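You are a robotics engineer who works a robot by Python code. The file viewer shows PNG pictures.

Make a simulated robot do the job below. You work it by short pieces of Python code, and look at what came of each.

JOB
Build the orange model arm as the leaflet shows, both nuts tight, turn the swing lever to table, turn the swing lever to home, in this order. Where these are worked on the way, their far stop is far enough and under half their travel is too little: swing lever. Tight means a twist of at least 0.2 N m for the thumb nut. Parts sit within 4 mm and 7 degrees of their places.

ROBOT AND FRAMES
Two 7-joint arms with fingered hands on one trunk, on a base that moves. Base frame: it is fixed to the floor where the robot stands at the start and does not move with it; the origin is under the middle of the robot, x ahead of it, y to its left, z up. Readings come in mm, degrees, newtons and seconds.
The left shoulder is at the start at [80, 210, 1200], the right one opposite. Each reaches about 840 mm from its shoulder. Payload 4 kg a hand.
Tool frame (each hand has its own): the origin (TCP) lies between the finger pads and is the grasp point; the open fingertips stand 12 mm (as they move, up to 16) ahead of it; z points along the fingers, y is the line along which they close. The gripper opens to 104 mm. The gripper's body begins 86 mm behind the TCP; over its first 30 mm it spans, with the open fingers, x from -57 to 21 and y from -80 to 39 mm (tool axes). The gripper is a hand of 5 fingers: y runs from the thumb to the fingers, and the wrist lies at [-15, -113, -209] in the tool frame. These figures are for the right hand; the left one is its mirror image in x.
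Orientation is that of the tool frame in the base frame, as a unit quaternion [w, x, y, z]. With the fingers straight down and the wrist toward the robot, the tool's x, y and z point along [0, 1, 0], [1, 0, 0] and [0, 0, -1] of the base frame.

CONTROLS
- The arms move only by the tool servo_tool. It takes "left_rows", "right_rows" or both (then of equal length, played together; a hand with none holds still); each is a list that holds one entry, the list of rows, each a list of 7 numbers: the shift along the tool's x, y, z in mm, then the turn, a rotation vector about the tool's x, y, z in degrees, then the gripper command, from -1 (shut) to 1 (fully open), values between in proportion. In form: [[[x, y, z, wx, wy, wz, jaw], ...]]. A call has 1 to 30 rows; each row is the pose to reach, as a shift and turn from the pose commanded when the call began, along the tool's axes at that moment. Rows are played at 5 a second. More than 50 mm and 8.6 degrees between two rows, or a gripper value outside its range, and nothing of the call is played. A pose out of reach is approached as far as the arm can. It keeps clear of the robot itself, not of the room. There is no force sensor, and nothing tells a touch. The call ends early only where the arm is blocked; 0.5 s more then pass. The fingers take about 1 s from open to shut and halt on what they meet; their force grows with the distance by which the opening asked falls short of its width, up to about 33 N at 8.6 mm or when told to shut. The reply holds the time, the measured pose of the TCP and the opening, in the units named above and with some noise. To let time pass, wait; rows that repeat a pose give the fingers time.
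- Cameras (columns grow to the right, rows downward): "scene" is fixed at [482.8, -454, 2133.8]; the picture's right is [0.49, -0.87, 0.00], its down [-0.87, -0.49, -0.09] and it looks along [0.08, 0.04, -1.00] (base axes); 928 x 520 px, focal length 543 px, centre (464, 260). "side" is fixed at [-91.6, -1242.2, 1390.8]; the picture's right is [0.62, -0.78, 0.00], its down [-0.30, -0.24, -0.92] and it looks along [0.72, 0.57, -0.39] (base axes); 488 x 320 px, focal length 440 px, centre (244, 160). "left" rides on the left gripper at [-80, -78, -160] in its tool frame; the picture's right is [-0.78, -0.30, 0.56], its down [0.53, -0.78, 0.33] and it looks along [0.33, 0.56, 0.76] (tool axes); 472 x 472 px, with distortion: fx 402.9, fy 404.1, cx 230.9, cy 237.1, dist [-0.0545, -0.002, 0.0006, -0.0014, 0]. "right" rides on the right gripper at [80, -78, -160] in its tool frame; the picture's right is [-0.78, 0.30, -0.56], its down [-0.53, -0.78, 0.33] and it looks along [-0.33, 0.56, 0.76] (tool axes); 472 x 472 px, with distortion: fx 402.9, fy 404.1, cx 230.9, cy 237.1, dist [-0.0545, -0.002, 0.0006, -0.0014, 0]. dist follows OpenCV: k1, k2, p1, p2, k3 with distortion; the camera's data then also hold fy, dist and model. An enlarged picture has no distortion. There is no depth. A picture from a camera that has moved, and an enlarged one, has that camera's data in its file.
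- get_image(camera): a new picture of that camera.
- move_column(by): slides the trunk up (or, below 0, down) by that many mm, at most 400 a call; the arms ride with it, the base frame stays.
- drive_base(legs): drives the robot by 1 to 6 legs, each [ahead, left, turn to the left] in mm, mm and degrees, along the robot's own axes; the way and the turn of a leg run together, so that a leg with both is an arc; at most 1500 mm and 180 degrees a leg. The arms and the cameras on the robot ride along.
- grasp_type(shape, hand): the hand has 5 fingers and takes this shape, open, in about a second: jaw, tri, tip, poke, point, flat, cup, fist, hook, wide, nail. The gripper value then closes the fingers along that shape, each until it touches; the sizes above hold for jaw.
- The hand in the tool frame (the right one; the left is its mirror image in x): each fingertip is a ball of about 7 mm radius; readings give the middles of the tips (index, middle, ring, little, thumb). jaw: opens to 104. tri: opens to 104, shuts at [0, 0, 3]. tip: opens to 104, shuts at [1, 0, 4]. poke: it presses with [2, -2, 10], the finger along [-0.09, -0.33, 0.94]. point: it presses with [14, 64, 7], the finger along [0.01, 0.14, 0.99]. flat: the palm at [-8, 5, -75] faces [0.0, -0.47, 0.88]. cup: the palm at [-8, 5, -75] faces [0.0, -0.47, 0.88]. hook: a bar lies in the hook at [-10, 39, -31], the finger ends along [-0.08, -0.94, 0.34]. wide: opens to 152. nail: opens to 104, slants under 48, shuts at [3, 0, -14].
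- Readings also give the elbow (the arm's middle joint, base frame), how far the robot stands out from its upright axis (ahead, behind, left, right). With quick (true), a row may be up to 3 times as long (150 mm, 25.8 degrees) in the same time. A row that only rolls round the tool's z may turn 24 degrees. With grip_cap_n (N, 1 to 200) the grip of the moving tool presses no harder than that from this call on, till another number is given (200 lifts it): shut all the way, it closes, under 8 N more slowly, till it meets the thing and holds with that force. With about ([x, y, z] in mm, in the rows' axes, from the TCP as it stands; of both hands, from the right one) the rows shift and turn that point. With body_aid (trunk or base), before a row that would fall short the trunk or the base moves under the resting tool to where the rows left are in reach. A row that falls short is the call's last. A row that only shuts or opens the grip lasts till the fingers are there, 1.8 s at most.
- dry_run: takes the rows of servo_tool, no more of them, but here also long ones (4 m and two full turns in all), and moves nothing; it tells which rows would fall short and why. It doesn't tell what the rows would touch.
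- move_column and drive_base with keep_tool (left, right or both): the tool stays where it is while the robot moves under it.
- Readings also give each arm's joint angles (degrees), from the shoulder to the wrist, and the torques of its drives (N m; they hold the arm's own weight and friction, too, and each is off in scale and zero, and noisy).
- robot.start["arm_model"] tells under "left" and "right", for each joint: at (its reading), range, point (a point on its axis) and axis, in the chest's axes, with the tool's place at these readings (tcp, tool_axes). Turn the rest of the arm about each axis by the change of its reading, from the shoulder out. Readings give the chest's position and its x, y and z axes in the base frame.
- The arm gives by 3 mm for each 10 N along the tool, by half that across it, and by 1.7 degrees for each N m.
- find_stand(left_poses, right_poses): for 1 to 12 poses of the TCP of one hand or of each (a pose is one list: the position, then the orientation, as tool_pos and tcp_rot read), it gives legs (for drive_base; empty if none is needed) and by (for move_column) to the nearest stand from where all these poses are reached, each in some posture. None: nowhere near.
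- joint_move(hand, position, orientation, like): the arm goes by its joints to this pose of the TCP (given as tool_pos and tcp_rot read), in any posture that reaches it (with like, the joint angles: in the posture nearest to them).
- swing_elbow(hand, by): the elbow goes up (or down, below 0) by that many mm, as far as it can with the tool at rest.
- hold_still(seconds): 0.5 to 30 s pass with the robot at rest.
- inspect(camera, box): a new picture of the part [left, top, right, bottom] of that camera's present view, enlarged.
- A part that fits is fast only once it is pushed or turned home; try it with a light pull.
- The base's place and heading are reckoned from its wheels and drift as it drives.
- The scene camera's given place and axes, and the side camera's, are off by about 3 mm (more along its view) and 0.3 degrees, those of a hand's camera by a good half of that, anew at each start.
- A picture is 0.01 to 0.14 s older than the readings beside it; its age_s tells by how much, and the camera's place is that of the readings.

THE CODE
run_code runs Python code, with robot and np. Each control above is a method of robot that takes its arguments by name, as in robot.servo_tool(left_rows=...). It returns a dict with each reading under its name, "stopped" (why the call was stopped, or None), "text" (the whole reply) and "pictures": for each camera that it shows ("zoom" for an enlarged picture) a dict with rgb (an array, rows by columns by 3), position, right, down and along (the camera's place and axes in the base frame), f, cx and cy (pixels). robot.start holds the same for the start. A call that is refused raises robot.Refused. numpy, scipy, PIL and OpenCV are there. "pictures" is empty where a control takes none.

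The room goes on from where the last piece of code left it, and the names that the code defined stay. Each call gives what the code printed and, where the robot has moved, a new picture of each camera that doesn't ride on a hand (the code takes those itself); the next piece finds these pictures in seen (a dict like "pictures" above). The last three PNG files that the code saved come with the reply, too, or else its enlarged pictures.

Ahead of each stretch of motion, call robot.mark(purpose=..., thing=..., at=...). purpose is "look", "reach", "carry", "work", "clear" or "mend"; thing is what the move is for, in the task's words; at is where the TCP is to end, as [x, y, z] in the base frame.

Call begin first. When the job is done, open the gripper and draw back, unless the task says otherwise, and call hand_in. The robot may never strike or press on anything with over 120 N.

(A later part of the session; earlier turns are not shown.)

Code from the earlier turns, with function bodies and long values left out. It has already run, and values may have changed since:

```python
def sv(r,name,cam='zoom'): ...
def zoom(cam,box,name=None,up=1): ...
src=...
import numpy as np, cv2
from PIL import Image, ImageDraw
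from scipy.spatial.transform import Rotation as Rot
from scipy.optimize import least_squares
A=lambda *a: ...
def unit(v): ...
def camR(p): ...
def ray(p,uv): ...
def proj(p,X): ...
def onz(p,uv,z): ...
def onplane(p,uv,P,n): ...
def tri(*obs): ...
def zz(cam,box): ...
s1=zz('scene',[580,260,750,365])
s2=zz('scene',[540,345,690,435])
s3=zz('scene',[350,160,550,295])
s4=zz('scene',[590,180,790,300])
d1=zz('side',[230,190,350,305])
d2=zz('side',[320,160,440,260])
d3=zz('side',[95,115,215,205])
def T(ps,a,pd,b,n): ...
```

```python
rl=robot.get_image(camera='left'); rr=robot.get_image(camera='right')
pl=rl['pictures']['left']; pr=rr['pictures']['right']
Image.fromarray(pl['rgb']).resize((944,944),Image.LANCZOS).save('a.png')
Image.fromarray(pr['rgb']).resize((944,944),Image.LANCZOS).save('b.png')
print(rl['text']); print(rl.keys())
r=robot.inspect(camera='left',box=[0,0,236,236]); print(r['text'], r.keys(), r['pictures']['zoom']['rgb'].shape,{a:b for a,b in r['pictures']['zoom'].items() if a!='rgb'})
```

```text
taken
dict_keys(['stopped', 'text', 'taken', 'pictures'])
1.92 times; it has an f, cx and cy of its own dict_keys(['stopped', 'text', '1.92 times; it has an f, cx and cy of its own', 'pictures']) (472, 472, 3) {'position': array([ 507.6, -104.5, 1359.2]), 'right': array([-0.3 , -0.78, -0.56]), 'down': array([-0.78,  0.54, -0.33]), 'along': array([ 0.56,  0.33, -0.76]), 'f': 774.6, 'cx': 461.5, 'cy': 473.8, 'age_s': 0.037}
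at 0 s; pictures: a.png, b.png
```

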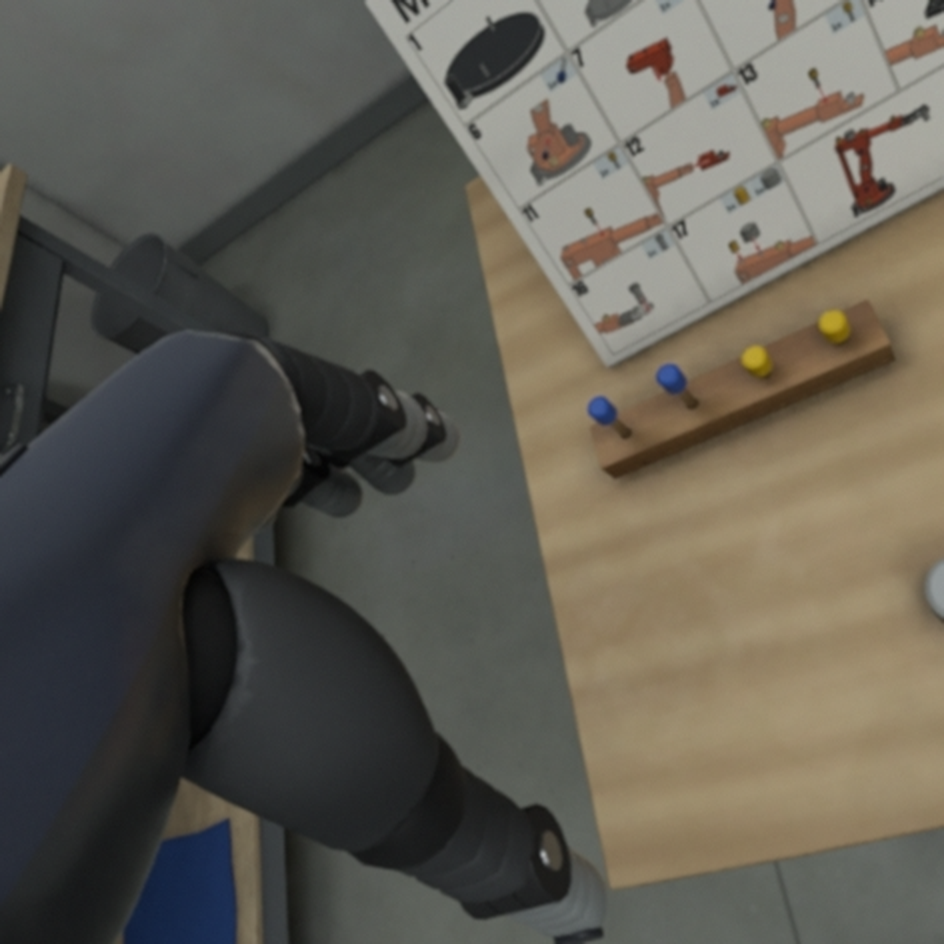

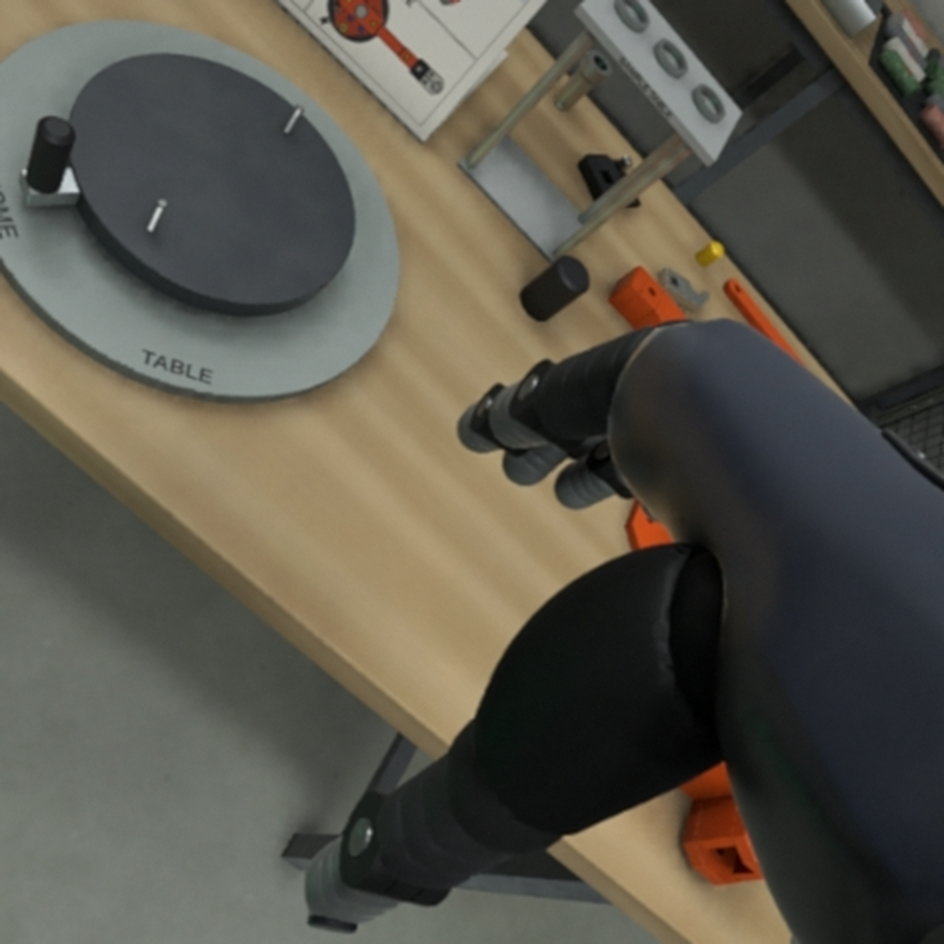

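```python
src2='''
SIZE={'scene':(928,520),'side':(488,320),'left':(472,472),'right':(472,472)}
CORR={'scene':np.zeros(6),'side':np.zeros(6),'left':np.zeros(6),'right':np.zeros(6)}  # in camera axes: shift mm, turn deg
def fix(p,c=None):
    """picture dict with calibrated camera pose"""
    q=dict(p); raw=p.get('raw')
    if raw is None:
        raw=(np.array(p['position'],float),camR(p)); q['raw']=raw
    c=CORR[p['cam']] if c is None else c
    R=raw[1]@Rot.from_rotvec(np.radians(c[3:])).as_matrix(); o=raw[0]+raw[1]@c[:3]
    if p['cam'] in('left','right'):
        W=p.get('W',np.eye(4)); o=W[:3,:3]@o+W[:3,3]; R=W[:3,:3]@R
    q['position']=o; q['right'],q['down'],q['along']=R.T
    return q
WOFF=np.eye(4)   # robot frame -> world
def snap(cam):
    p=dict(robot.get_image(camera=cam)['pictures'][cam]); p['cam']=cam; p['W']=WOFF.copy(); return fix(p)
def zbox(cam,box,n=1):
    ps=[robot.inspect(camera=cam,box=[int(round(b)) for b in box])['pictures']['zoom'] for i in range(n)]
    p=dict(ps[0]); p['cam']=cam; p['W']=WOFF.copy()
    if n>1: p['rgb']=np.mean([q['rgb'] for q in ps],0).round().astype(np.uint8)
    return fix(p)
def look(cam,X,half,full=None,n=1):
    """enlarged picture round world point X, half = half height in mm"""
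    if full is None: full=snap(cam)
    uv=proj(full,X); d=(np.asarray(X)-full['position'])@full['along']
    W,H=SIZE[cam]; h=max(half*full['f']/d,H/12); w=h*W/H if cam!='scene' else h*W/H
    h=min(h,H/2); w=min(w,W/2)
    cx=np.clip(uv[0],w,W-w); cy=np.clip(uv[1],h,H-h)
    return zbox(cam,[cx-w,cy-h,cx+w,cy+h],n)
def crop(p,X,half,size=400,uv=None):
    """square cut-out of a picture, resampled to size"""
    if uv is None:
        uv=proj(p,X); d=(np.asarray(X)-p['position'])@p['along']; h=half*p['f']/d
    else: h=half
    s=size/(2*h); x0=uv[0]-h; y0=uv[1]-h
    M=np.array([[s,0,(0.5-x0)*s-0.5],[0,s,(0.5-y0)*s-0.5]])
    q=dict(p); q['rgb']=cv2.warpAffine(p['rgb'],M,(size,size),flags=cv2.INTER_CUBIC)
    q['f']=p['f']*s; q['cx']=(p['cx']-x0)*s; q['cy']=(p['cy']-y0)*s
    if 'fy' in p: q['fy']=p['fy']*s
    return q
def scaled(p,s):
    q=dict(p); h,w=p['rgb'].shape[:2]; q['rgb']=cv2.resize(p['rgb'],(int(round(w*s)),int(round(h*s))),interpolation=cv2.INTER_CUBIC)
    for k in('f','cx','cy','fy'):
        if k in p: q[k]=p[k]*s
    return q
def bright(img,g):
    return (255*(img/255.)**g).astype(np.uint8)
class Mont:
    def __init__(s,ps,cols,name,draw=None,gamma=1,labels=None):
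        s.ps=ps; s.t=[]; rows=[ps[i:i+cols] for i in range(0,len(ps),cols)]
        Wd=max(sum(p['rgb'].shape[1] for p in r) for r in rows); Ht=sum(max(p['rgb'].shape[0] for p in r) for r in rows)
        im=np.zeros((Ht,Wd,3),np.uint8); y=0;i=0
        for r in rows:
            x=0
            for p in r:
                g=np.ascontiguousarray(bright(p['rgb'],gamma)); h,w=g.shape[:2]
                if draw: draw(g,p) if draw.__code__.co_argcount==2 else draw(g,p,i)
                if labels: cv2.putText(g,str(labels[i]),(4,14),0,0.45,(0,255,255),1,cv2.LINE_AA)
                im[y:y+h,x:x+w]=g; s.t.append((x,y,w,h,p)); x+=w;i+=1
            y+=max(p['rgb'].shape[0] for p in r)
        Image.fromarray(im).save(name)
    def __call__(s,x,y):
        for x0,y0,w,h,p in s.t:
            if x0<=x<x0+w and y0<=y<y0+h: return p,A(x-x0+.5,y-y0+.5)
def dline(g,p,P,col=(0,255,0),closed=False,th=1):
    P=np.asarray(P,float)
    if (((P-p['position'])@p['along'])<5).any(): return
    uv=proj(p,P)-0.5
    if np.abs(uv).max()>2e4: return
    cv2.polylines(g,[np.round(uv*16).astype(np.int32)],closed,col,th,cv2.LINE_AA,4)
def dpt(g,p,X,col=(0,255,0),r=6):
    u,v=proj(p,X)-0.5
    if max(abs(u),abs(v))>2e4: return
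    for a,b in(((u-r,v),(u+r,v)),((u,v-r),(u,v+r))):
        cv2.line(g,tuple(int(round(t*16)) for t in a),tuple(int(round(t*16)) for t in b),col,1,cv2.LINE_AA,4)
def circ(C,r,n=(0,0,1),N=48):
    n=unit(n); a=unit(np.cross(n,[1,0,0] if abs(n[0])<.9 else [0,1,0])); b=np.cross(n,a); t=np.linspace(0,2*np.pi,N,endpoint=False)
    return np.asarray(C,float)+r*(np.outer(np.cos(t),a)+np.outer(np.sin(t),b))
def ortho(p,O,ex,ey,w,h,s):
    """picture of the plane O+x*ex+y*ey, x in +-w, y in +-h (y up), s px/mm"""
    xs=(np.arange(int(2*w*s))+.5)/s-w; ys=h-(np.arange(int(2*h*s))+.5)/s
    X=np.asarray(O,float)+xs[None,:,None]*np.asarray(ex,float)+ys[:,None,None]*np.asarray(ey,float)
    uv=(proj(p,X)-.5).astype(np.float32)
    return cv2.remap(p['rgb'],uv[...,0],uv[...,1],cv2.INTER_CUBIC)
'''
open('vis.py','w').write(src2); exec(src2)
F={c:snap(c) for c in SIZE}
# rough landmarks
LM={'stud1':(578.5,-341.8,912.9),'stud2':(707.9,-365.9,912.9),'lever':(564.7,-286.6,930.2)}
for n,(a,b) in {'blue1':((374,89),(132.3,121.5)),'blue2':((390,103),(140,125)),'yel1':((408,119),(147.5,135.5)),'yel2':((424,133),(155,139.5)),'motor':((578,228),(252,173)),'ycap':((681,182),(342,170)),'ring1':((581,153),(251,114)),'ring3':((611,179),(271.5,120))}.items():
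    X,e=tri((F['scene'],a),(F['side'],b)); LM[n]=X; print(n,X,e)
names=['stud1','stud2','lever','motor','ycap','ring1','ring3']
ps=[]
for c in['scene','side','right']:
    for n in names: ps.append(crop(look(c,LM[n],30,F[c]),LM[n],28,220))
M1=Mont(ps,7,'a.png',gamma=0.7)
names2=['blue1','blue2','yel1','yel2']
ps=[]
for c in['scene','side','left']:
    for n in names2: ps.append(crop(look(c,LM[n],30,F[c]),LM[n],25,260))
M2=Mont(ps,4,'b.png',gamma=0.8)
```

```text
blue1 [817.61 -25.18 922.6 ] [4.1 4.1]
blue2 [808.47 -74.87 922.08] [2.18 2.18]
yel1 [ 801.06 -122.01  896.81] [3.84 3.84]
yel2 [ 790.44 -171.49  896.75] [3.44 3.44]
motor [ 767.33 -590.14  902.89] [3.21 3.21]
ycap [ 984.87 -750.01  881.36] [5.3 5.3]
ring1 [ 877.82 -504.75 1026.94] [6.76 6.76]
ring3 [ 860.71 -586.22 1028.6 ] [4.58 4.58]
at 0 s; pictures: a.png, b.png
```

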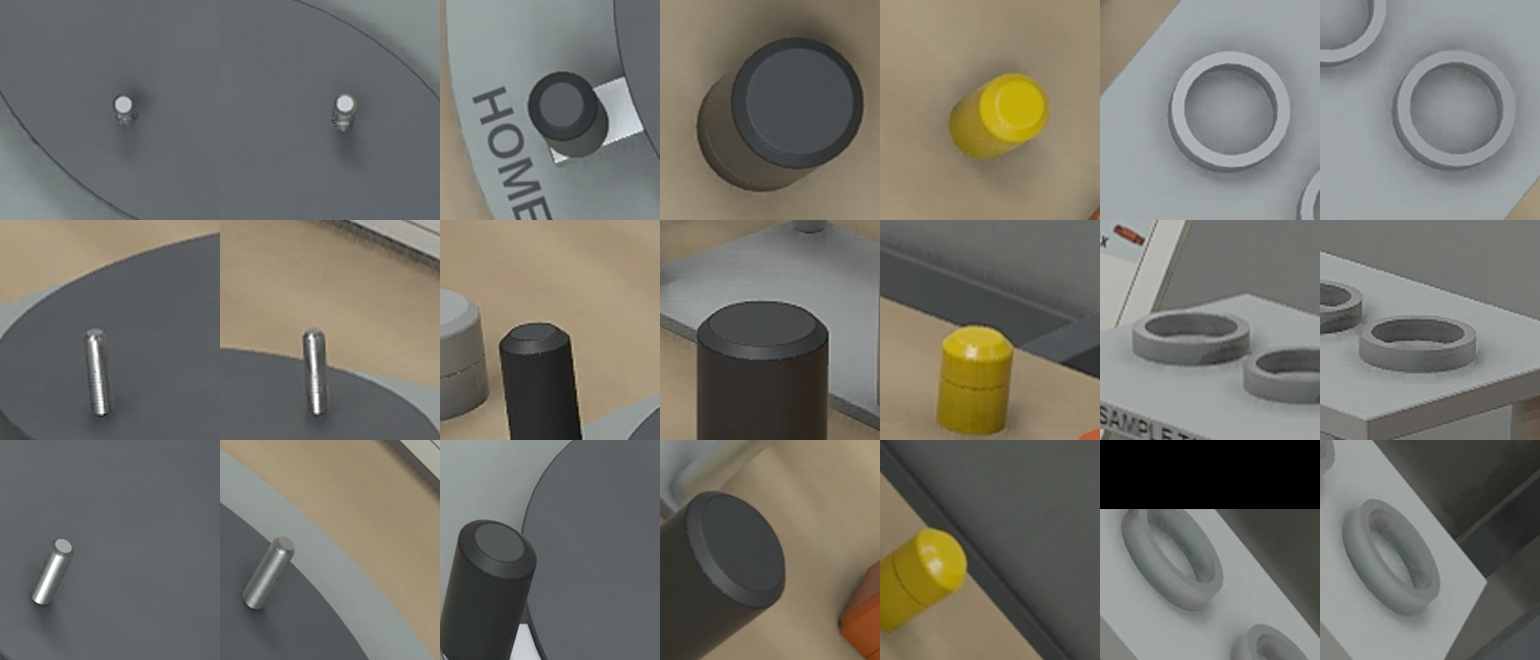

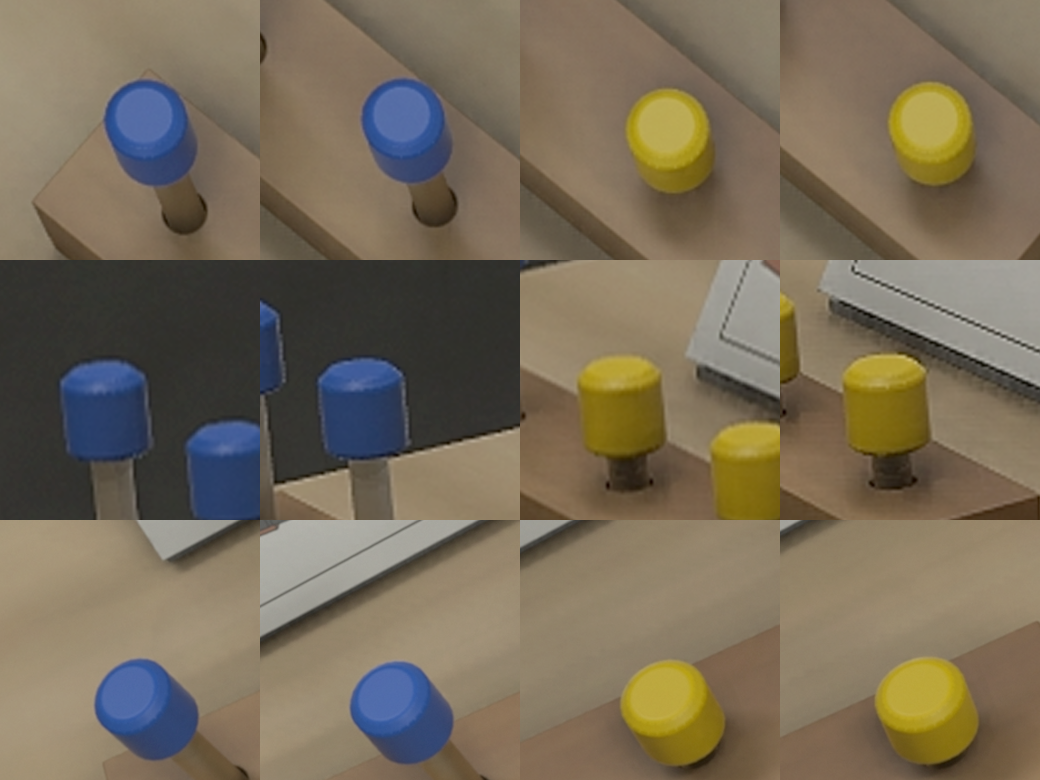

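```python
OBS={}
def add(n,*o): OBS.setdefault(n,[]).extend(o)
for n,a,b,c in zip(names,[(123,104),(345,103),(562,104),(798,101),(1015,105),(1230,109),(1454,108)],[(95,332),(314,331),(535,332),(763,322),(975,333),(1191,325),(1417,330)],[(63,546),(284,543),(501,543),(739,544),(946,555),None,(1397,553)]):
    add(n,M1(*a),M1(*b)); 
    if c: add(n,M1(*c))
for n,a,b,c in zip(names2,[(144,117),(402,116),(666,126),(930,120)],[(104,369),(361,368),(620,366),(884,363)],[(128,696),(385,697),(660,693),(916,689)]):
    add(n,M2(*a),M2(*b),M2(*c))
def wrap(p,cam): q=dict(p); q['cam']=cam; return fix(q)
for n,ps_,a,pd_,b in [('bh1',s1,(281,352),d1,(487,219)),('bh2',s1,(622,613),d1,(798,382)),('nut1',s1,(218,90),d1,(457,86)),('nut2',s1,(882,607),d1,(1063,386)),('a2h',s1,(786,130),d1,(946,103)),('eh',s2,(718,611),d1,(401,530)),('lh1',s4,(731,103),d2,(420,158)),('lh2',s4,(1180,508),d2,(977,397)),('th1',s4,(731,360),d2,(416,241)),('th2',s4,(1013,584),d2,(765,383)),('wh',s1,(1163,331),d2,(694,482))]:
    add(n,(wrap(ps_,'scene'),(A(a)+.5)/1.5),(wrap(pd_,'side'),(A(b)+.5)/2.5))
L2={'tNL':onz(F['scene'],(277,162),858),'tFR':onz(F['scene'],(795,254),858),'lfBL':onz(F['scene'],(397,76),862),'lfBR':onz(F['scene'],(535,179),862),'lfTR':tri((F['scene'],(598,85)),(F['side'],(263,73)))[0],'stFL':tri((F['scene'],(556,162)),(F['side'],(234,116)))[0],'elb':A(420,-880,900)}
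print(L2)
ps=[];lab=[]
for c in['scene','side','left','right']:
    for n in L2:
        uv=proj(F[c],L2[n]); W,H=SIZE[c]
        if 0<uv[0]<W and 0<uv[1]<H: ps.append(crop(look(c,L2[n],35,F[c]),L2[n],30 if n!='elb' else 50,280)); lab.append(c+' '+n)
M3=Mont(ps,5,'a.png',gamma=0.7,labels=lab)
```

```text
{'tNL': array([569.05, 107.69, 858.  ]), 'tFR': array([  975.35, -1074.04,   858.  ]), 'lfBL': array([893.23, -38.64, 862.  ]), 'lfBR': array([ 833.16, -452.06,  862.  ]), 'lfTR': array([ 979.02, -467.67, 1123.41]), 'stFL': array([ 838.82, -470.4 , 1022.86]), 'elb': array([ 420., -880.,  900.])}
at 0 s; pictures: a.png
```

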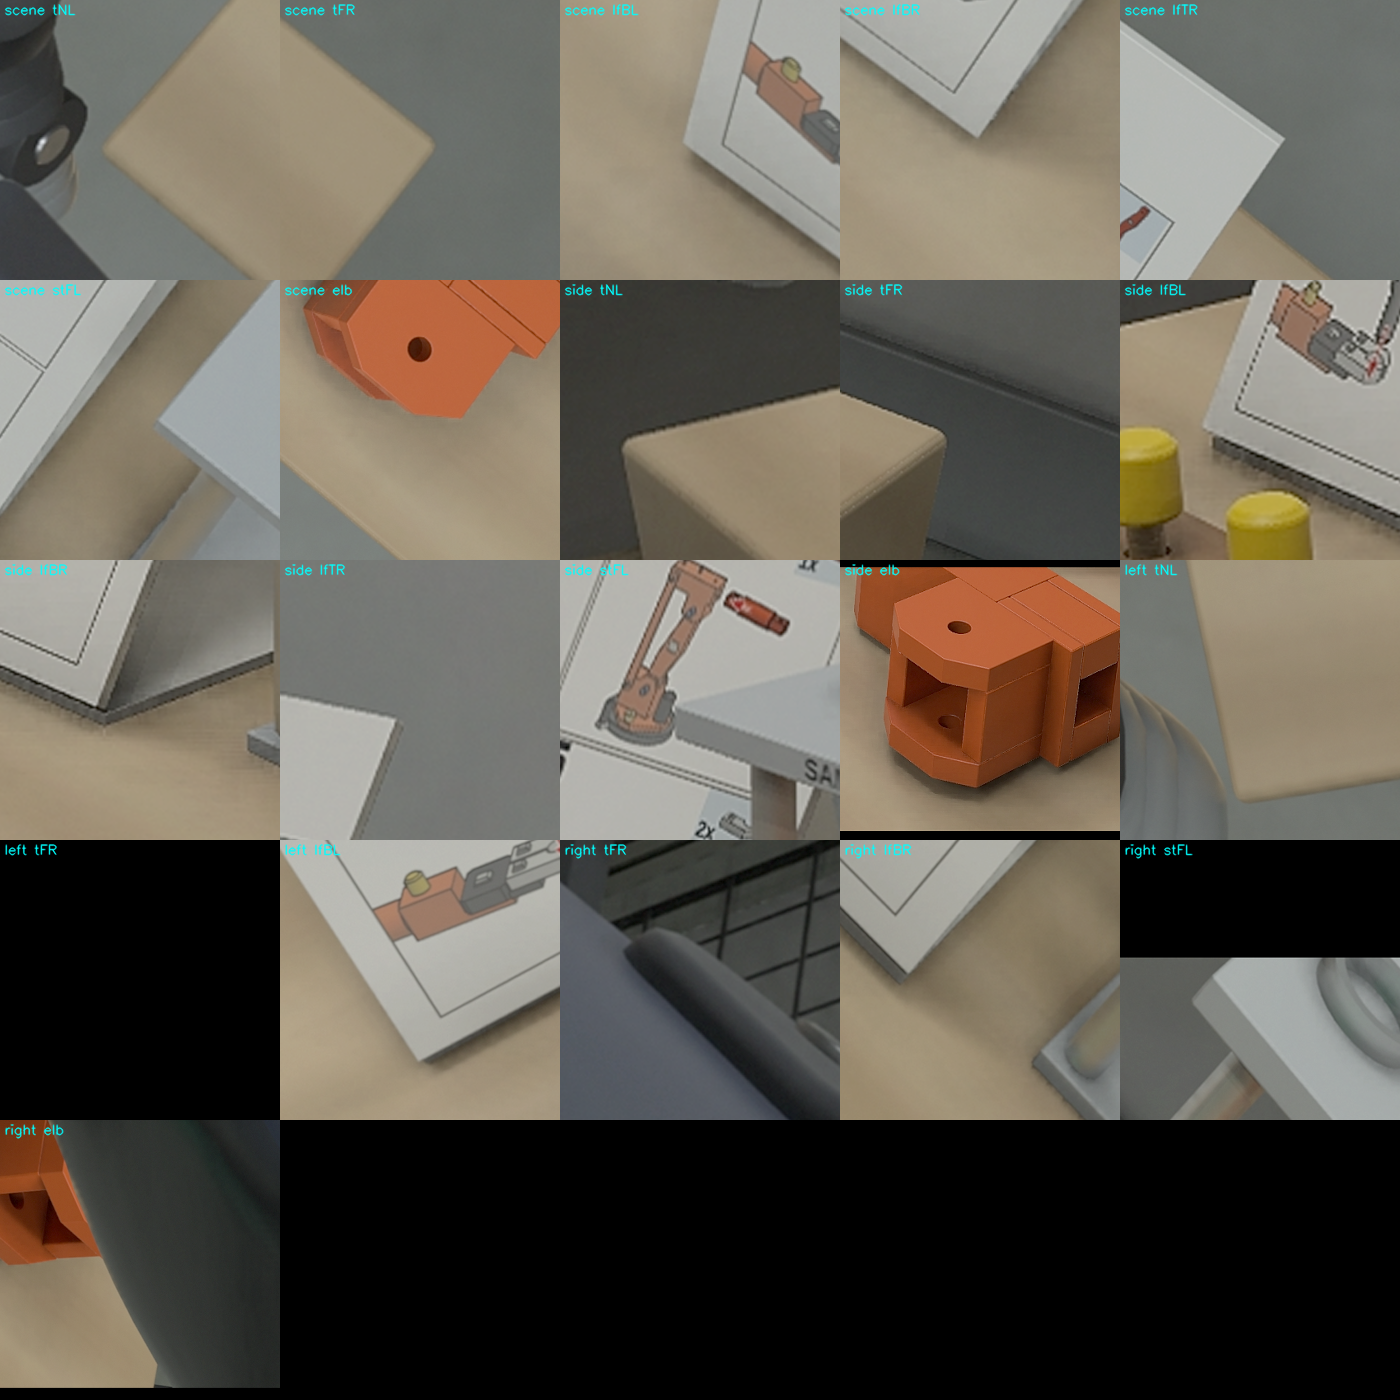

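```python
add('lfBL',M3(723,145),M3(1236,409),M3(442,1016)); add('lfBR',M3(954,92),M3(79,663),M3(896,914)); add('lfTR',M3(1280,142),M3(396,719)); add('stFL',M3(158,423),M3(677,703))
SAMEZ=[('stud1','stud2'),('blue1','blue2'),('yel1','yel2'),('ring1','ring3'),('bh1','bh2'),('nut1','nut2'),('lh1','lh2'),('th1','th2'),('lfBL','lfBR')]
def bundle(OBS,cams=('scene','side','left','right'),sig=0.3,verbose=True):
    ns=list(OBS); X0=np.array([tri(*[(fix(p),uv) for p,uv in OBS[n]])[0] for n in ns])
    pri={'scene':A(3,3,5,.3,.3,.3),'side':A(3,3,5,.3,.3,.3),'left':A(1.6,1.6,2.5,.17,.17,.17),'right':A(1.6,1.6,2.5,.17,.17,.17)}
    nc=len(cams)
    def res(x,split=False):
        C={c:x[6*i:6*i+6] for i,c in enumerate(cams)}; X=x[6*nc:].reshape(-1,3); r=[];per={}
        for n,P in zip(ns,X):
            for p,uv in OBS[n]:
                q=fix(p,C[p['cam']]); d=(P-q['position'])@q['along']; e=(proj(q,P)-uv)*d/q['f']; r+=list(e/sig); per.setdefault(n,[]).append(round(float(np.linalg.norm(e)),2))
        for a,b in SAMEZ: r.append((X[ns.index(a),2]-X[ns.index(b),2])/0.15)
        for c in cams: r+=list(C[c]/pri[c])
        return (C,X,per) if split else np.array(r)
    s=least_squares(res,np.r_[np.concatenate([CORR[c] for c in cams]),X0.ravel()],loss='soft_l1')
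    C,X,per=res(s.x,True); cov=np.linalg.inv(s.jac.T@s.jac)
    if verbose:
        for i,c in enumerate(cams): print(c,C[c],np.sqrt(np.diag(cov))[6*i:6*i+6])
        for n,P in zip(ns,X): print(n,P,per[n])
    return C,dict(zip(ns,X))
C,PT=bundle(OBS); CORR.update(C)
```

```text
scene [-7.58 -0.26  4.41 -0.11 -0.19 -0.06] [2.71 2.26 4.03 0.12 0.11 0.13]
side [-2.9   1.77 -3.48 -0.11 -0.    0.09] [3.06 2.34 4.28 0.09 0.12 0.11]
left [-0.6  -1.33  0.47 -0.06 -0.28 -0.09] [1.61 1.89 2.   0.16 0.24 0.15]
right [ 0.82  0.5   0.44 -0.09  0.16 -0.19] [1.59 1.43 1.86 0.13 0.13 0.14]
stud1 [ 574.11 -334.75  907.7 ] [0.11, 0.09, 0.15]
stud2 [ 704.07 -358.72  907.69] [0.22, 0.02, 0.23]
lever [ 560.23 -279.26  925.22] [0.01, 0.01, 0.01]
motor [ 765.42 -585.57  899.79] [0.18, 0.17, 0.09]
ycap [ 982.32 -745.28  874.71] [0.14, 0.15, 0.11]
ring1 [ 872.64 -499.45 1024.32] [0.07, 0.07]
ring3 [ 857.01 -581.79 1024.32] [0.06, 0.13, 0.1]
blue1 [812.31 -18.15 922.33] [0.13, 0.35, 0.16]
blue2 [803.05 -67.34 922.3 ] [0.16, 0.11, 0.24]
yel1 [ 793.95 -116.5   898.24] [0.12, 0.04, 0.11]
yel2 [ 784.75 -165.6   898.24] [0.18, 0.08, 0.09]
bh1 [ 642.51 -738.69  859.16] [0.06, 0.08]
bh2 [ 622.69 -869.23  859.15] [0.09, 0.12]
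nut1 [ 704.54 -681.81  864.51] [0.03, 0.05]
nut2 [ 663.23 -936.99  864.5 ] [0.05, 0.05]
a2h [ 776.7  -838.1   879.68] [0.11, 0.12]
eh [ 435.68 -855.4   905.92] [0.01, 0.01]
lh1 [ 974.74 -793.29  859.59] [0.02, 0.03]
lh2 [  921.83 -1001.98   859.6 ] [0.03, 0.03]
th1 [ 886.08 -832.03  874.1 ] [0.11, 0.11]
th2 [ 863.4  -955.94  874.11] [0.14, 0.14]
wh [ 777.44 -966.34  883.56] [0.0, 0.0]
lfBL [885.18 -35.42 861.66] [0.23, 0.32, 0.57]
lfBR [ 830.96 -432.63  861.65] [0.12, 0.22, 0.22]
lfTR [ 975.01 -461.94 1115.39] [0.38, 0.4]
stFL [ 833.13 -464.8  1018.36] [0.19, 0.2]
at 0 s; pictures: none, as the robot has not moved
```

```python
src3='''
def Tm(pos=(0,0,0),R=None):
    T=np.eye(4); T[:3,3]=pos
    if R is not None: T[:3,:3]=R
    return T
def Rz(a): return Rot.from_euler('z',a,degrees=True).as_matrix()
def Rx(a): return Rot.from_euler('x',a,degrees=True).as_matrix()
def Ry(a): return Rot.from_euler('y',a,degrees=True).as_matrix()
def Rv(v): return Rot.from_rotvec(np.radians(np.asarray(v,float))).as_matrix()
def rv(R): return np.degrees(Rot.from_matrix(R[:3,:3]).as_rotvec())
inv=np.linalg.inv
def ap(T,P): return np.asarray(P,float)@T[:3,:3].T+T[:3,3]
def hd(v): return np.degrees(np.arctan2(v[1],v[0]))
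def orthop(p,T,z,x0,x1,y0,y1,s,grid=10,axes=(0,1,2),gamma=0.8):
    """plane of part frame T, with a grid"""
    ex=T[:3,axes[0]]; ey=T[:3,axes[1]]; O=T[:3,3]+T[:3,axes[2]]*z+ex*(x0+x1)/2+ey*(y0+y1)/2
    g=np.ascontiguousarray(bright(ortho(p,O,ex,ey,(x1-x0)/2,(y1-y0)/2,s),gamma)); o=g.copy()
    for x in range(int(np.ceil(x0/grid))*grid,int(x1)+1,grid):
        u=int(round((x-x0)*s-.5)); cv2.line(o,(u,0),(u,g.shape[0]),(0,255,255),1)
    for y in range(int(np.ceil(y0/grid))*grid,int(y1)+1,grid):
        v=int(round((y1-y)*s-.5)); cv2.line(o,(0,v),(g.shape[1],v),(0,255,255),1)
    g=cv2.addWeighted(g,.75,o,.25,0)
    for x in range(int(np.ceil(x0/grid))*grid,int(x1)+1,grid): cv2.putText(g,str(x),(int((x-x0)*s)+1,10),0,.35,(255,255,255),1,cv2.LINE_AA)
    for y in range(int(np.ceil(y0/grid))*grid,int(y1)+1,grid): cv2.putText(g,str(y),(1,int((y1-y)*s)-2),0,.35,(255,255,255),1,cv2.LINE_AA)
    return g
def save(name,*ims,vert=False):
    if vert:
        W=max(i.shape[1] for i in ims); im=np.vstack([np.pad(i,((0,0),(0,W-i.shape[1]),(0,0))) for i in ims])
    else:
        H=max(i.shape[0] for i in ims); im=np.hstack([np.pad(i,((0,H-i.shape[0]),(0,0),(0,0))) for i in ims])
    Image.fromarray(im).save(name)
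'''
open('vis2.py','w').write(src3); exec(src3)
F={c:snap(c) for c in SIZE}
ZT=851.1
cb=(PT['bh1']+PT['bh2'])/2
POSE={}
POSE['base']=Tm((cb[0],cb[1],ZT),Rz(hd(PT['bh2']-PT['bh1'])-90))
X=ap(POSE['base'],(0,0,45))
a=crop(look('scene',X,95,F['scene'],n=3),X,90,780); b=crop(look('side',X,95,F['side'],n=3),X,90,780)
M=Mont([a,b],2,'a.png',gamma=0.65)
```

```text
at 0 s; pictures: a.png
```

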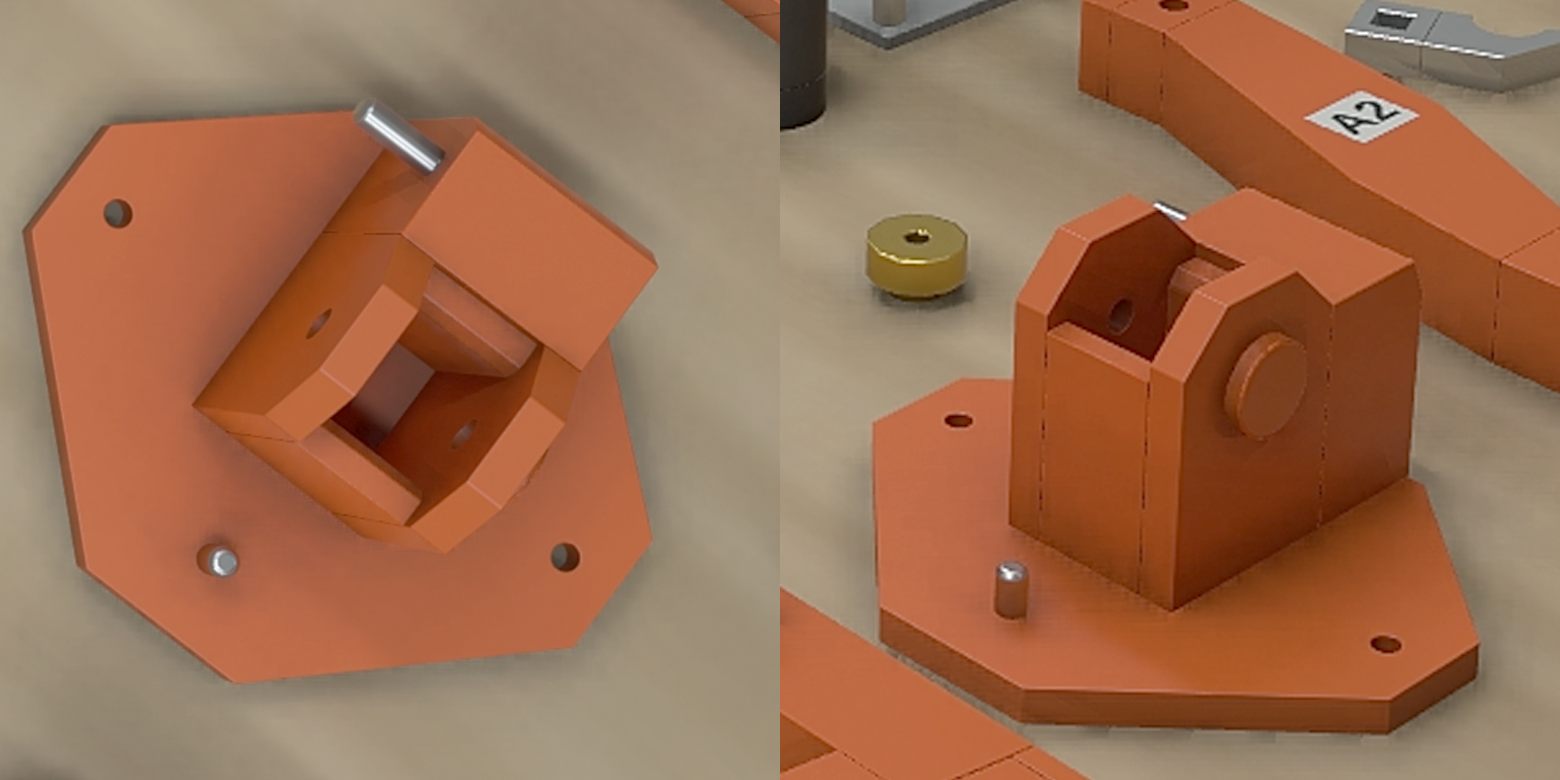

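```python
def pf(T,n,*xy,M_=None):
    m=M_ or M
    X,e=tri(*[m(*t) for t in xy]); print(n,ap(inv(T),X),e.max().round(2)); return X
def pp(T,n,xy,axis,val,M_=None):
    m=M_ or M
    X=onplane(*m(*xy),T[:3,3]+T[:3,axis]*val,T[:3,axis]); print(n,ap(inv(T),X)); return X
B=POSE['base']
pf(B,'plate1',(109,126),(961,379));pf(B,'plate2',(33,233),(874,423));pf(B,'plate3',(85,567),(882,608));pf(B,'plate4',(239,683),(1023,690));pf(B,'plate5',(576,647),(1390,701));pf(B,'plate6',(652,539),(1478,645))
pf(B,'rear1',(482,131),(1249,188));pf(B,'rear2',(659,266),(1413,260));pf(B,'rear3',(581,371),(1334,306))
pf(B,'cheekN top r',(385,287),(1130,194));pf(B,'cheekN top f',(321,373),(1058,227));pf(B,'cheekN top f in',(353,398),(1088,240));pf(B,'cheekN f',(268,415),(1016,303));pf(B,'cheekN f in',(301,441),(1046,317))
pf(B,'cheekF top r',(565,423),(1299,270));pf(B,'cheekF top f',(502,509),(1226,305));pf(B,'cheekF top f in',(469,484),(1195,291));pf(B,'cheekF f',(446,552),(1184,380))
pf(B,'body foot N',(194,405),(1009,524))
pf(B,'hole N in',(318,323),(1121,316))
pf(B,'peg top',(225,562),(1012,568))
pp(B,'plate bottom4',(1022,721),0,62); pp(B,'hole N out',(318,323),1,-25.5);pp(B,'hole N in',(1121,316),1,-15.5);pp(B,'hole F in',(464,434),1,15.5)
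pp(B,'peg root',(431,163),1,-25.5);pp(B,'peg tip',(363,107),1,-45.5)
pf(B,'front wall top N',(301,441),(1047,330))
pp(B,'front wall',(1063,320),1,-15.5);pp(B,'front wall',(1048,332),1,-15.5);pp(B,'front wall',(421,501),1,15.5);pp(B,'front wall',(405,525),1,15.5)
pp(B,'rear wall',(536,343),1,15.5);pp(B,'rear wall',(518,367),1,15.5);pp(B,'rear wall',(508,376),1,15.5);pp(B,'floor',(435,370),1,15.5);pp(B,'boss',(1273,384),1,29)
POSE['elbow0']=Tm((PT['eh'][0],PT['eh'][1],ZT))
X=A(465,-840,885)
a=crop(look('scene',X,95,F['scene'],n=3),X,88,780); b=crop(look('side',X,95,F['side'],n=3),X,88,780)
M=Mont([a,b],2,'a.png',gamma=0.65)
```

```text
plate1 [-15.44 -79.87   7.63] 0.04
plate2 [ 16.19 -79.08   8.19] 0.01
plate3 [ 71.58 -21.88   7.17] 0.23
plate4 [71.58 22.57  7.48] 0.42
plate5 [15.89 80.32  7.57] 0.52
plate6 [-15.85  79.81   7.27] 0.32
rear1 [-55.91 -24.4   68.07] 0.3
rear2 [-55.84  25.23  68.25] 0.33
rear3 [-26.17  25.64  67.48] 0.12
cheekN top r [-11.57 -24.31  82.3 ] 0.02
cheekN top f [ 12.84 -24.43  82.54] 0.19
cheekN top f in [ 12.82 -15.42  82.67] 0.04
cheekN f [ 25.64 -24.65  67.58] 0.48
cheekN f in [ 25.75 -15.32  67.8 ] 0.44
cheekF top r [-12.09  25.59  81.97] 0.17
cheekF top f [12.31 25.37 82.35] 0.21
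cheekF top f in [12.32 16.35 82.21] 0.18
cheekF f [25.53 25.29 68.49] 0.11
body foot N [ 25.61 -24.85   8.47] 0.28
hole N in [ -3.14 -22.02  53.15] 3.01
peg top [52.03  0.11 19.67] 0.1
plate bottom4 [62.  13.5 -9.9]
hole N out [  0.15 -25.5   58.77]
hole N in [  0.1  -15.5   57.99]
hole F in [ 0.09 15.5  59.4 ]
peg root [-46.09 -25.5   53.83]
peg tip [-46.8  -45.5   54.06]
front wall top N [ 25.52 -14.71  64.68] 0.73
front wall [ 20.32 -15.5   64.72]
front wall [ 25.31 -15.5   63.53]
front wall [18.98 15.5  63.77]
front wall [25.73 15.5  64.95]
rear wall [-26.13  15.5   62.05]
rear wall [-19.24  15.5   61.98]
rear wall [-16.58  15.5   59.89]
floor [-16.37  15.5    8.71]
boss [-1.1 29.  58.4]
at 0 s; pictures: a.png
```

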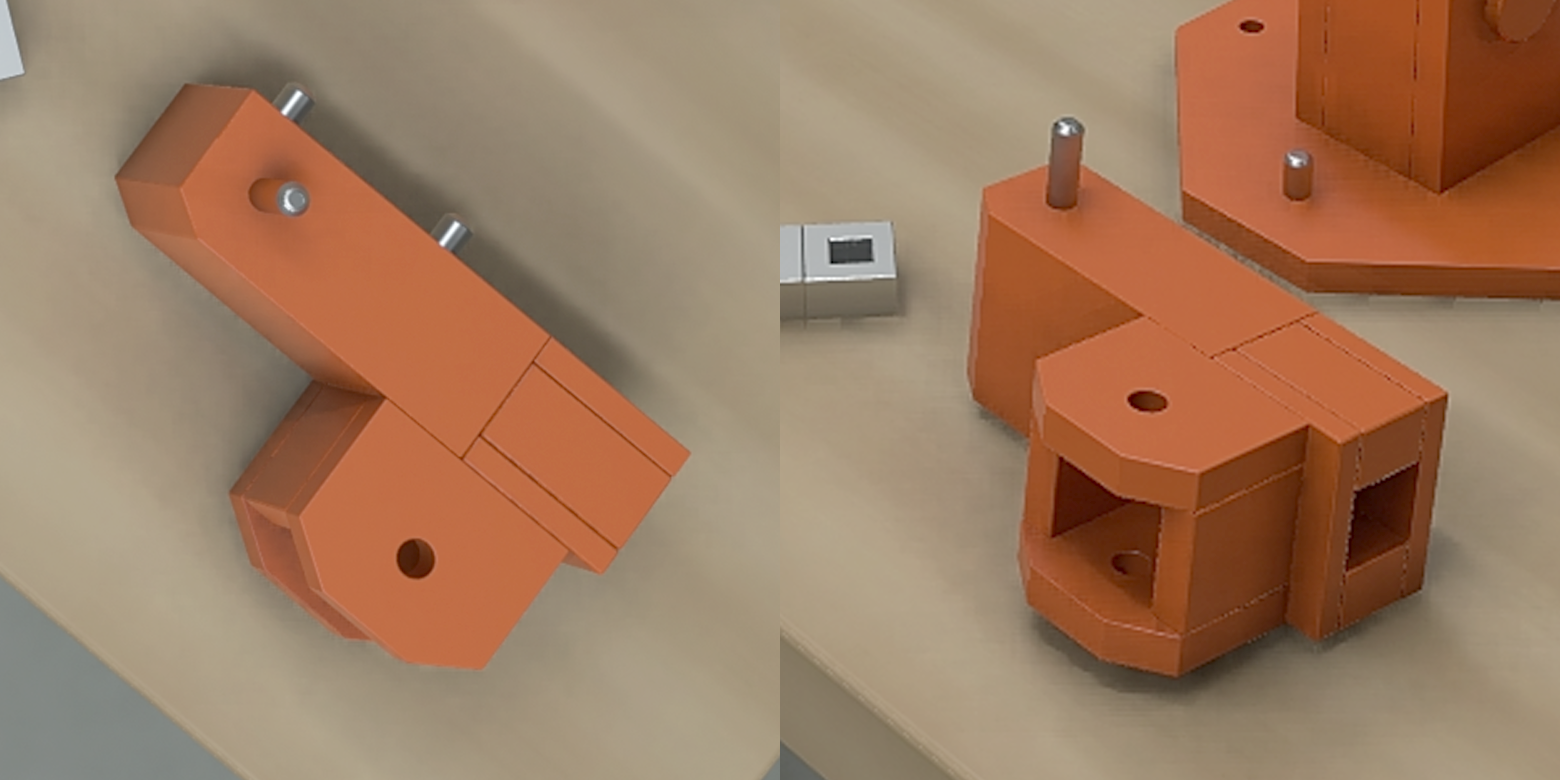

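```python
I4=Tm((0,0,ZT))
e={}
for n,a,b in [('hole',(415,558),(1147,401)),('tipTop',(690,453),(1448,394)),('tipBot',(602,574),(1341,443)),('seamTop',(551,337),(1314,314)),('seamBot',(463,458),(1211,358)),('neckR',(386,398),(1143,317)),('neckF',(567,552),(1309,425)),('cF',(483,669),(1199,473)),('cF2',(407,660),(1118,457)),('cR2',(329,595),(1047,408)),('cR',(301,516),(1035,361)),('tailB',(194,237),(989,213)),('tailM',(183,187),(983,189)),('pegtop',(294,199),(1068,121))]:
    e[n]=pf(I4,n,a,b)
P=np.array([e[k] for k in e if k!='pegtop']); c=P.mean(0); nrm=np.linalg.svd(P-c)[2][2]; nrm*=np.sign(nrm[2]); print('normal',np.round(nrm,4),(P-c)@nrm)
ey=-nrm; ex=unit(e['tipTop']+e['tipBot']+e['neckF']-e['seamTop']-e['tailB']-e['neckR']); ex=unit((e['tipBot']-e['tailB'])+(e['tipTop']-e['seamTop'])); ex=unit(ex-ey*(ex@ey)); ez=np.cross(ex,ey)
POSE['elbow']=Tm(e['hole']+ey*25,np.array([ex,ey,ez]).T); E=POSE['elbow']; print(E)
for k in e: print(k,ap(inv(E),e[k]))
pp(E,'tailTop',(251,89),1,-25); pp(E,'tailTop2',(222,135),1,-25)
pp(E,'peg1',(298,93),1,0);pp(E,'peg2',(457,223),1,0)
for xy in[(1354,492),(1418,463),(1410,543),(1348,572)]: pp(E,'fsock',xy,0,36)
for xy in[(1060,457),(1163,508),(1154,598),(1052,535)]: pp(E,'sock',xy,2,-6)
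pp(E,'hole far',(1130,563),1,16); pp(E,'farcheek',(1177,677),1,25); pp(E,'farcheek in',(1181,636),1,16);pp(E,'wall',(1192,516),1,-16);pp(E,'wall',(1163,508),1,-16);pp(E,'wall',(1154,598),1,16);pp(E,'wall',(1052,535),1,16);pp(E,'wall',(1060,457),1,-16)
X=A(800,-775,870)
a=crop(look('scene',X,150,F['scene'],n=3),X,140,780); b=crop(look('side',X,130,F['side'],n=3),X,125,780)
M=Mont([a,b],2,'a.png',gamma=0.65)
X=A(900,-895,865)
a=crop(look('scene',X,140,F['scene'],n=3),X,130,780); b=crop(look('side',X,130,F['side'],n=3),X,125,780)
Mb=Mont([a,b],2,'b.png',gamma=0.65)
```

```text
hole [ 435.56 -855.34   54.84] 0.12
tipTop [ 485.58 -900.22   48.3 ] 0.07
tipBot [ 452.67 -894.08   51.88] 0.11
seamTop [ 492.51 -860.89   48.41] 0.69
seamBot [ 459.79 -855.18   52.26] 0.3
neckR [ 462.97 -834.19   52.12] 0.33
neckF [ 453.24 -885.22   52.01] 0.1
cF [ 421.65 -879.27   55.71] 0.21
cF2 [ 415.03 -863.38   56.29] 0.45
cR2 [ 418.91 -841.62   56.51] 0.6
cR [ 431.09 -828.57   55.81] 0.43
tailB [ 473.51 -780.79   51.98] 0.13
tailM [ 481.59 -773.19   51.51] 0.45
pegtop [ 491.46 -790.45   72.1 ] 0.04
normal [ 0.11 -0.02  0.99] [ 0.25 -0.04 -0.08 -0.03  0.23 -0.02 -0.07  0.15 -0.31 -0.13  0.17 -0.17  0.05]
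[[  -0.18   -0.11    0.98  432.93]
 [  -0.98    0.02   -0.18 -854.82]
 [  -0.     -0.99   -0.11  881.08]
 [   0.      0.      0.      1.  ]]
hole [  0. -25.   0.]
tipTop [ 35.21 -24.71  57.61]
tipBot [ 35.06 -24.67  23.94]
seamTop [ -4.73 -24.72  57.39]
seamBot [ -4.5  -24.98  23.95]
neckR [-25.72 -24.74  23.34]
neckF [ 26.23 -24.68  22.92]
cF [ 26.03 -24.9   -9.44]
cF2 [ 11.58 -24.45 -18.81]
cR2 [-10.52 -24.62 -18.9 ]
cR [-25.55 -24.93  -9.24]
tailB [-80.14 -24.58  24.17]
tailM [-89.07 -24.8   30.77]
pegtop [-73.89 -46.68  41.29]
tailTop [-89.79 -25.    58.08]
tailTop2 [-88.83 -25.    45.82]
peg1 [-74.13  -0.    68.81]
peg2 [-28.02   0.    68.96]
fsock [ 36.   -11.07  29.  ]
fsock [ 36.   -10.68  49.37]
fsock [36.   10.18 50.33]
fsock [36.    9.7  30.44]
sock [-18.79  -2.93  -6.  ]
sock [13.48 -7.94 -6.  ]
sock [13.72 14.53 -6.  ]
sock [-18.89  17.19  -6.  ]
hole far [-0.04 16.   -0.04]
farcheek [ 26.73  25.   -10.21]
farcheek in [25.4  16.   -8.94]
wall [ 27.32 -16.   -11.82]
wall [ 21.73 -16.   -14.89]
wall [12.29 16.   -4.45]
wall [-17.65  16.    -7.25]
wall [ -4.63 -16.   -20.26]
at 0 s; pictures: a.png, b.png
```

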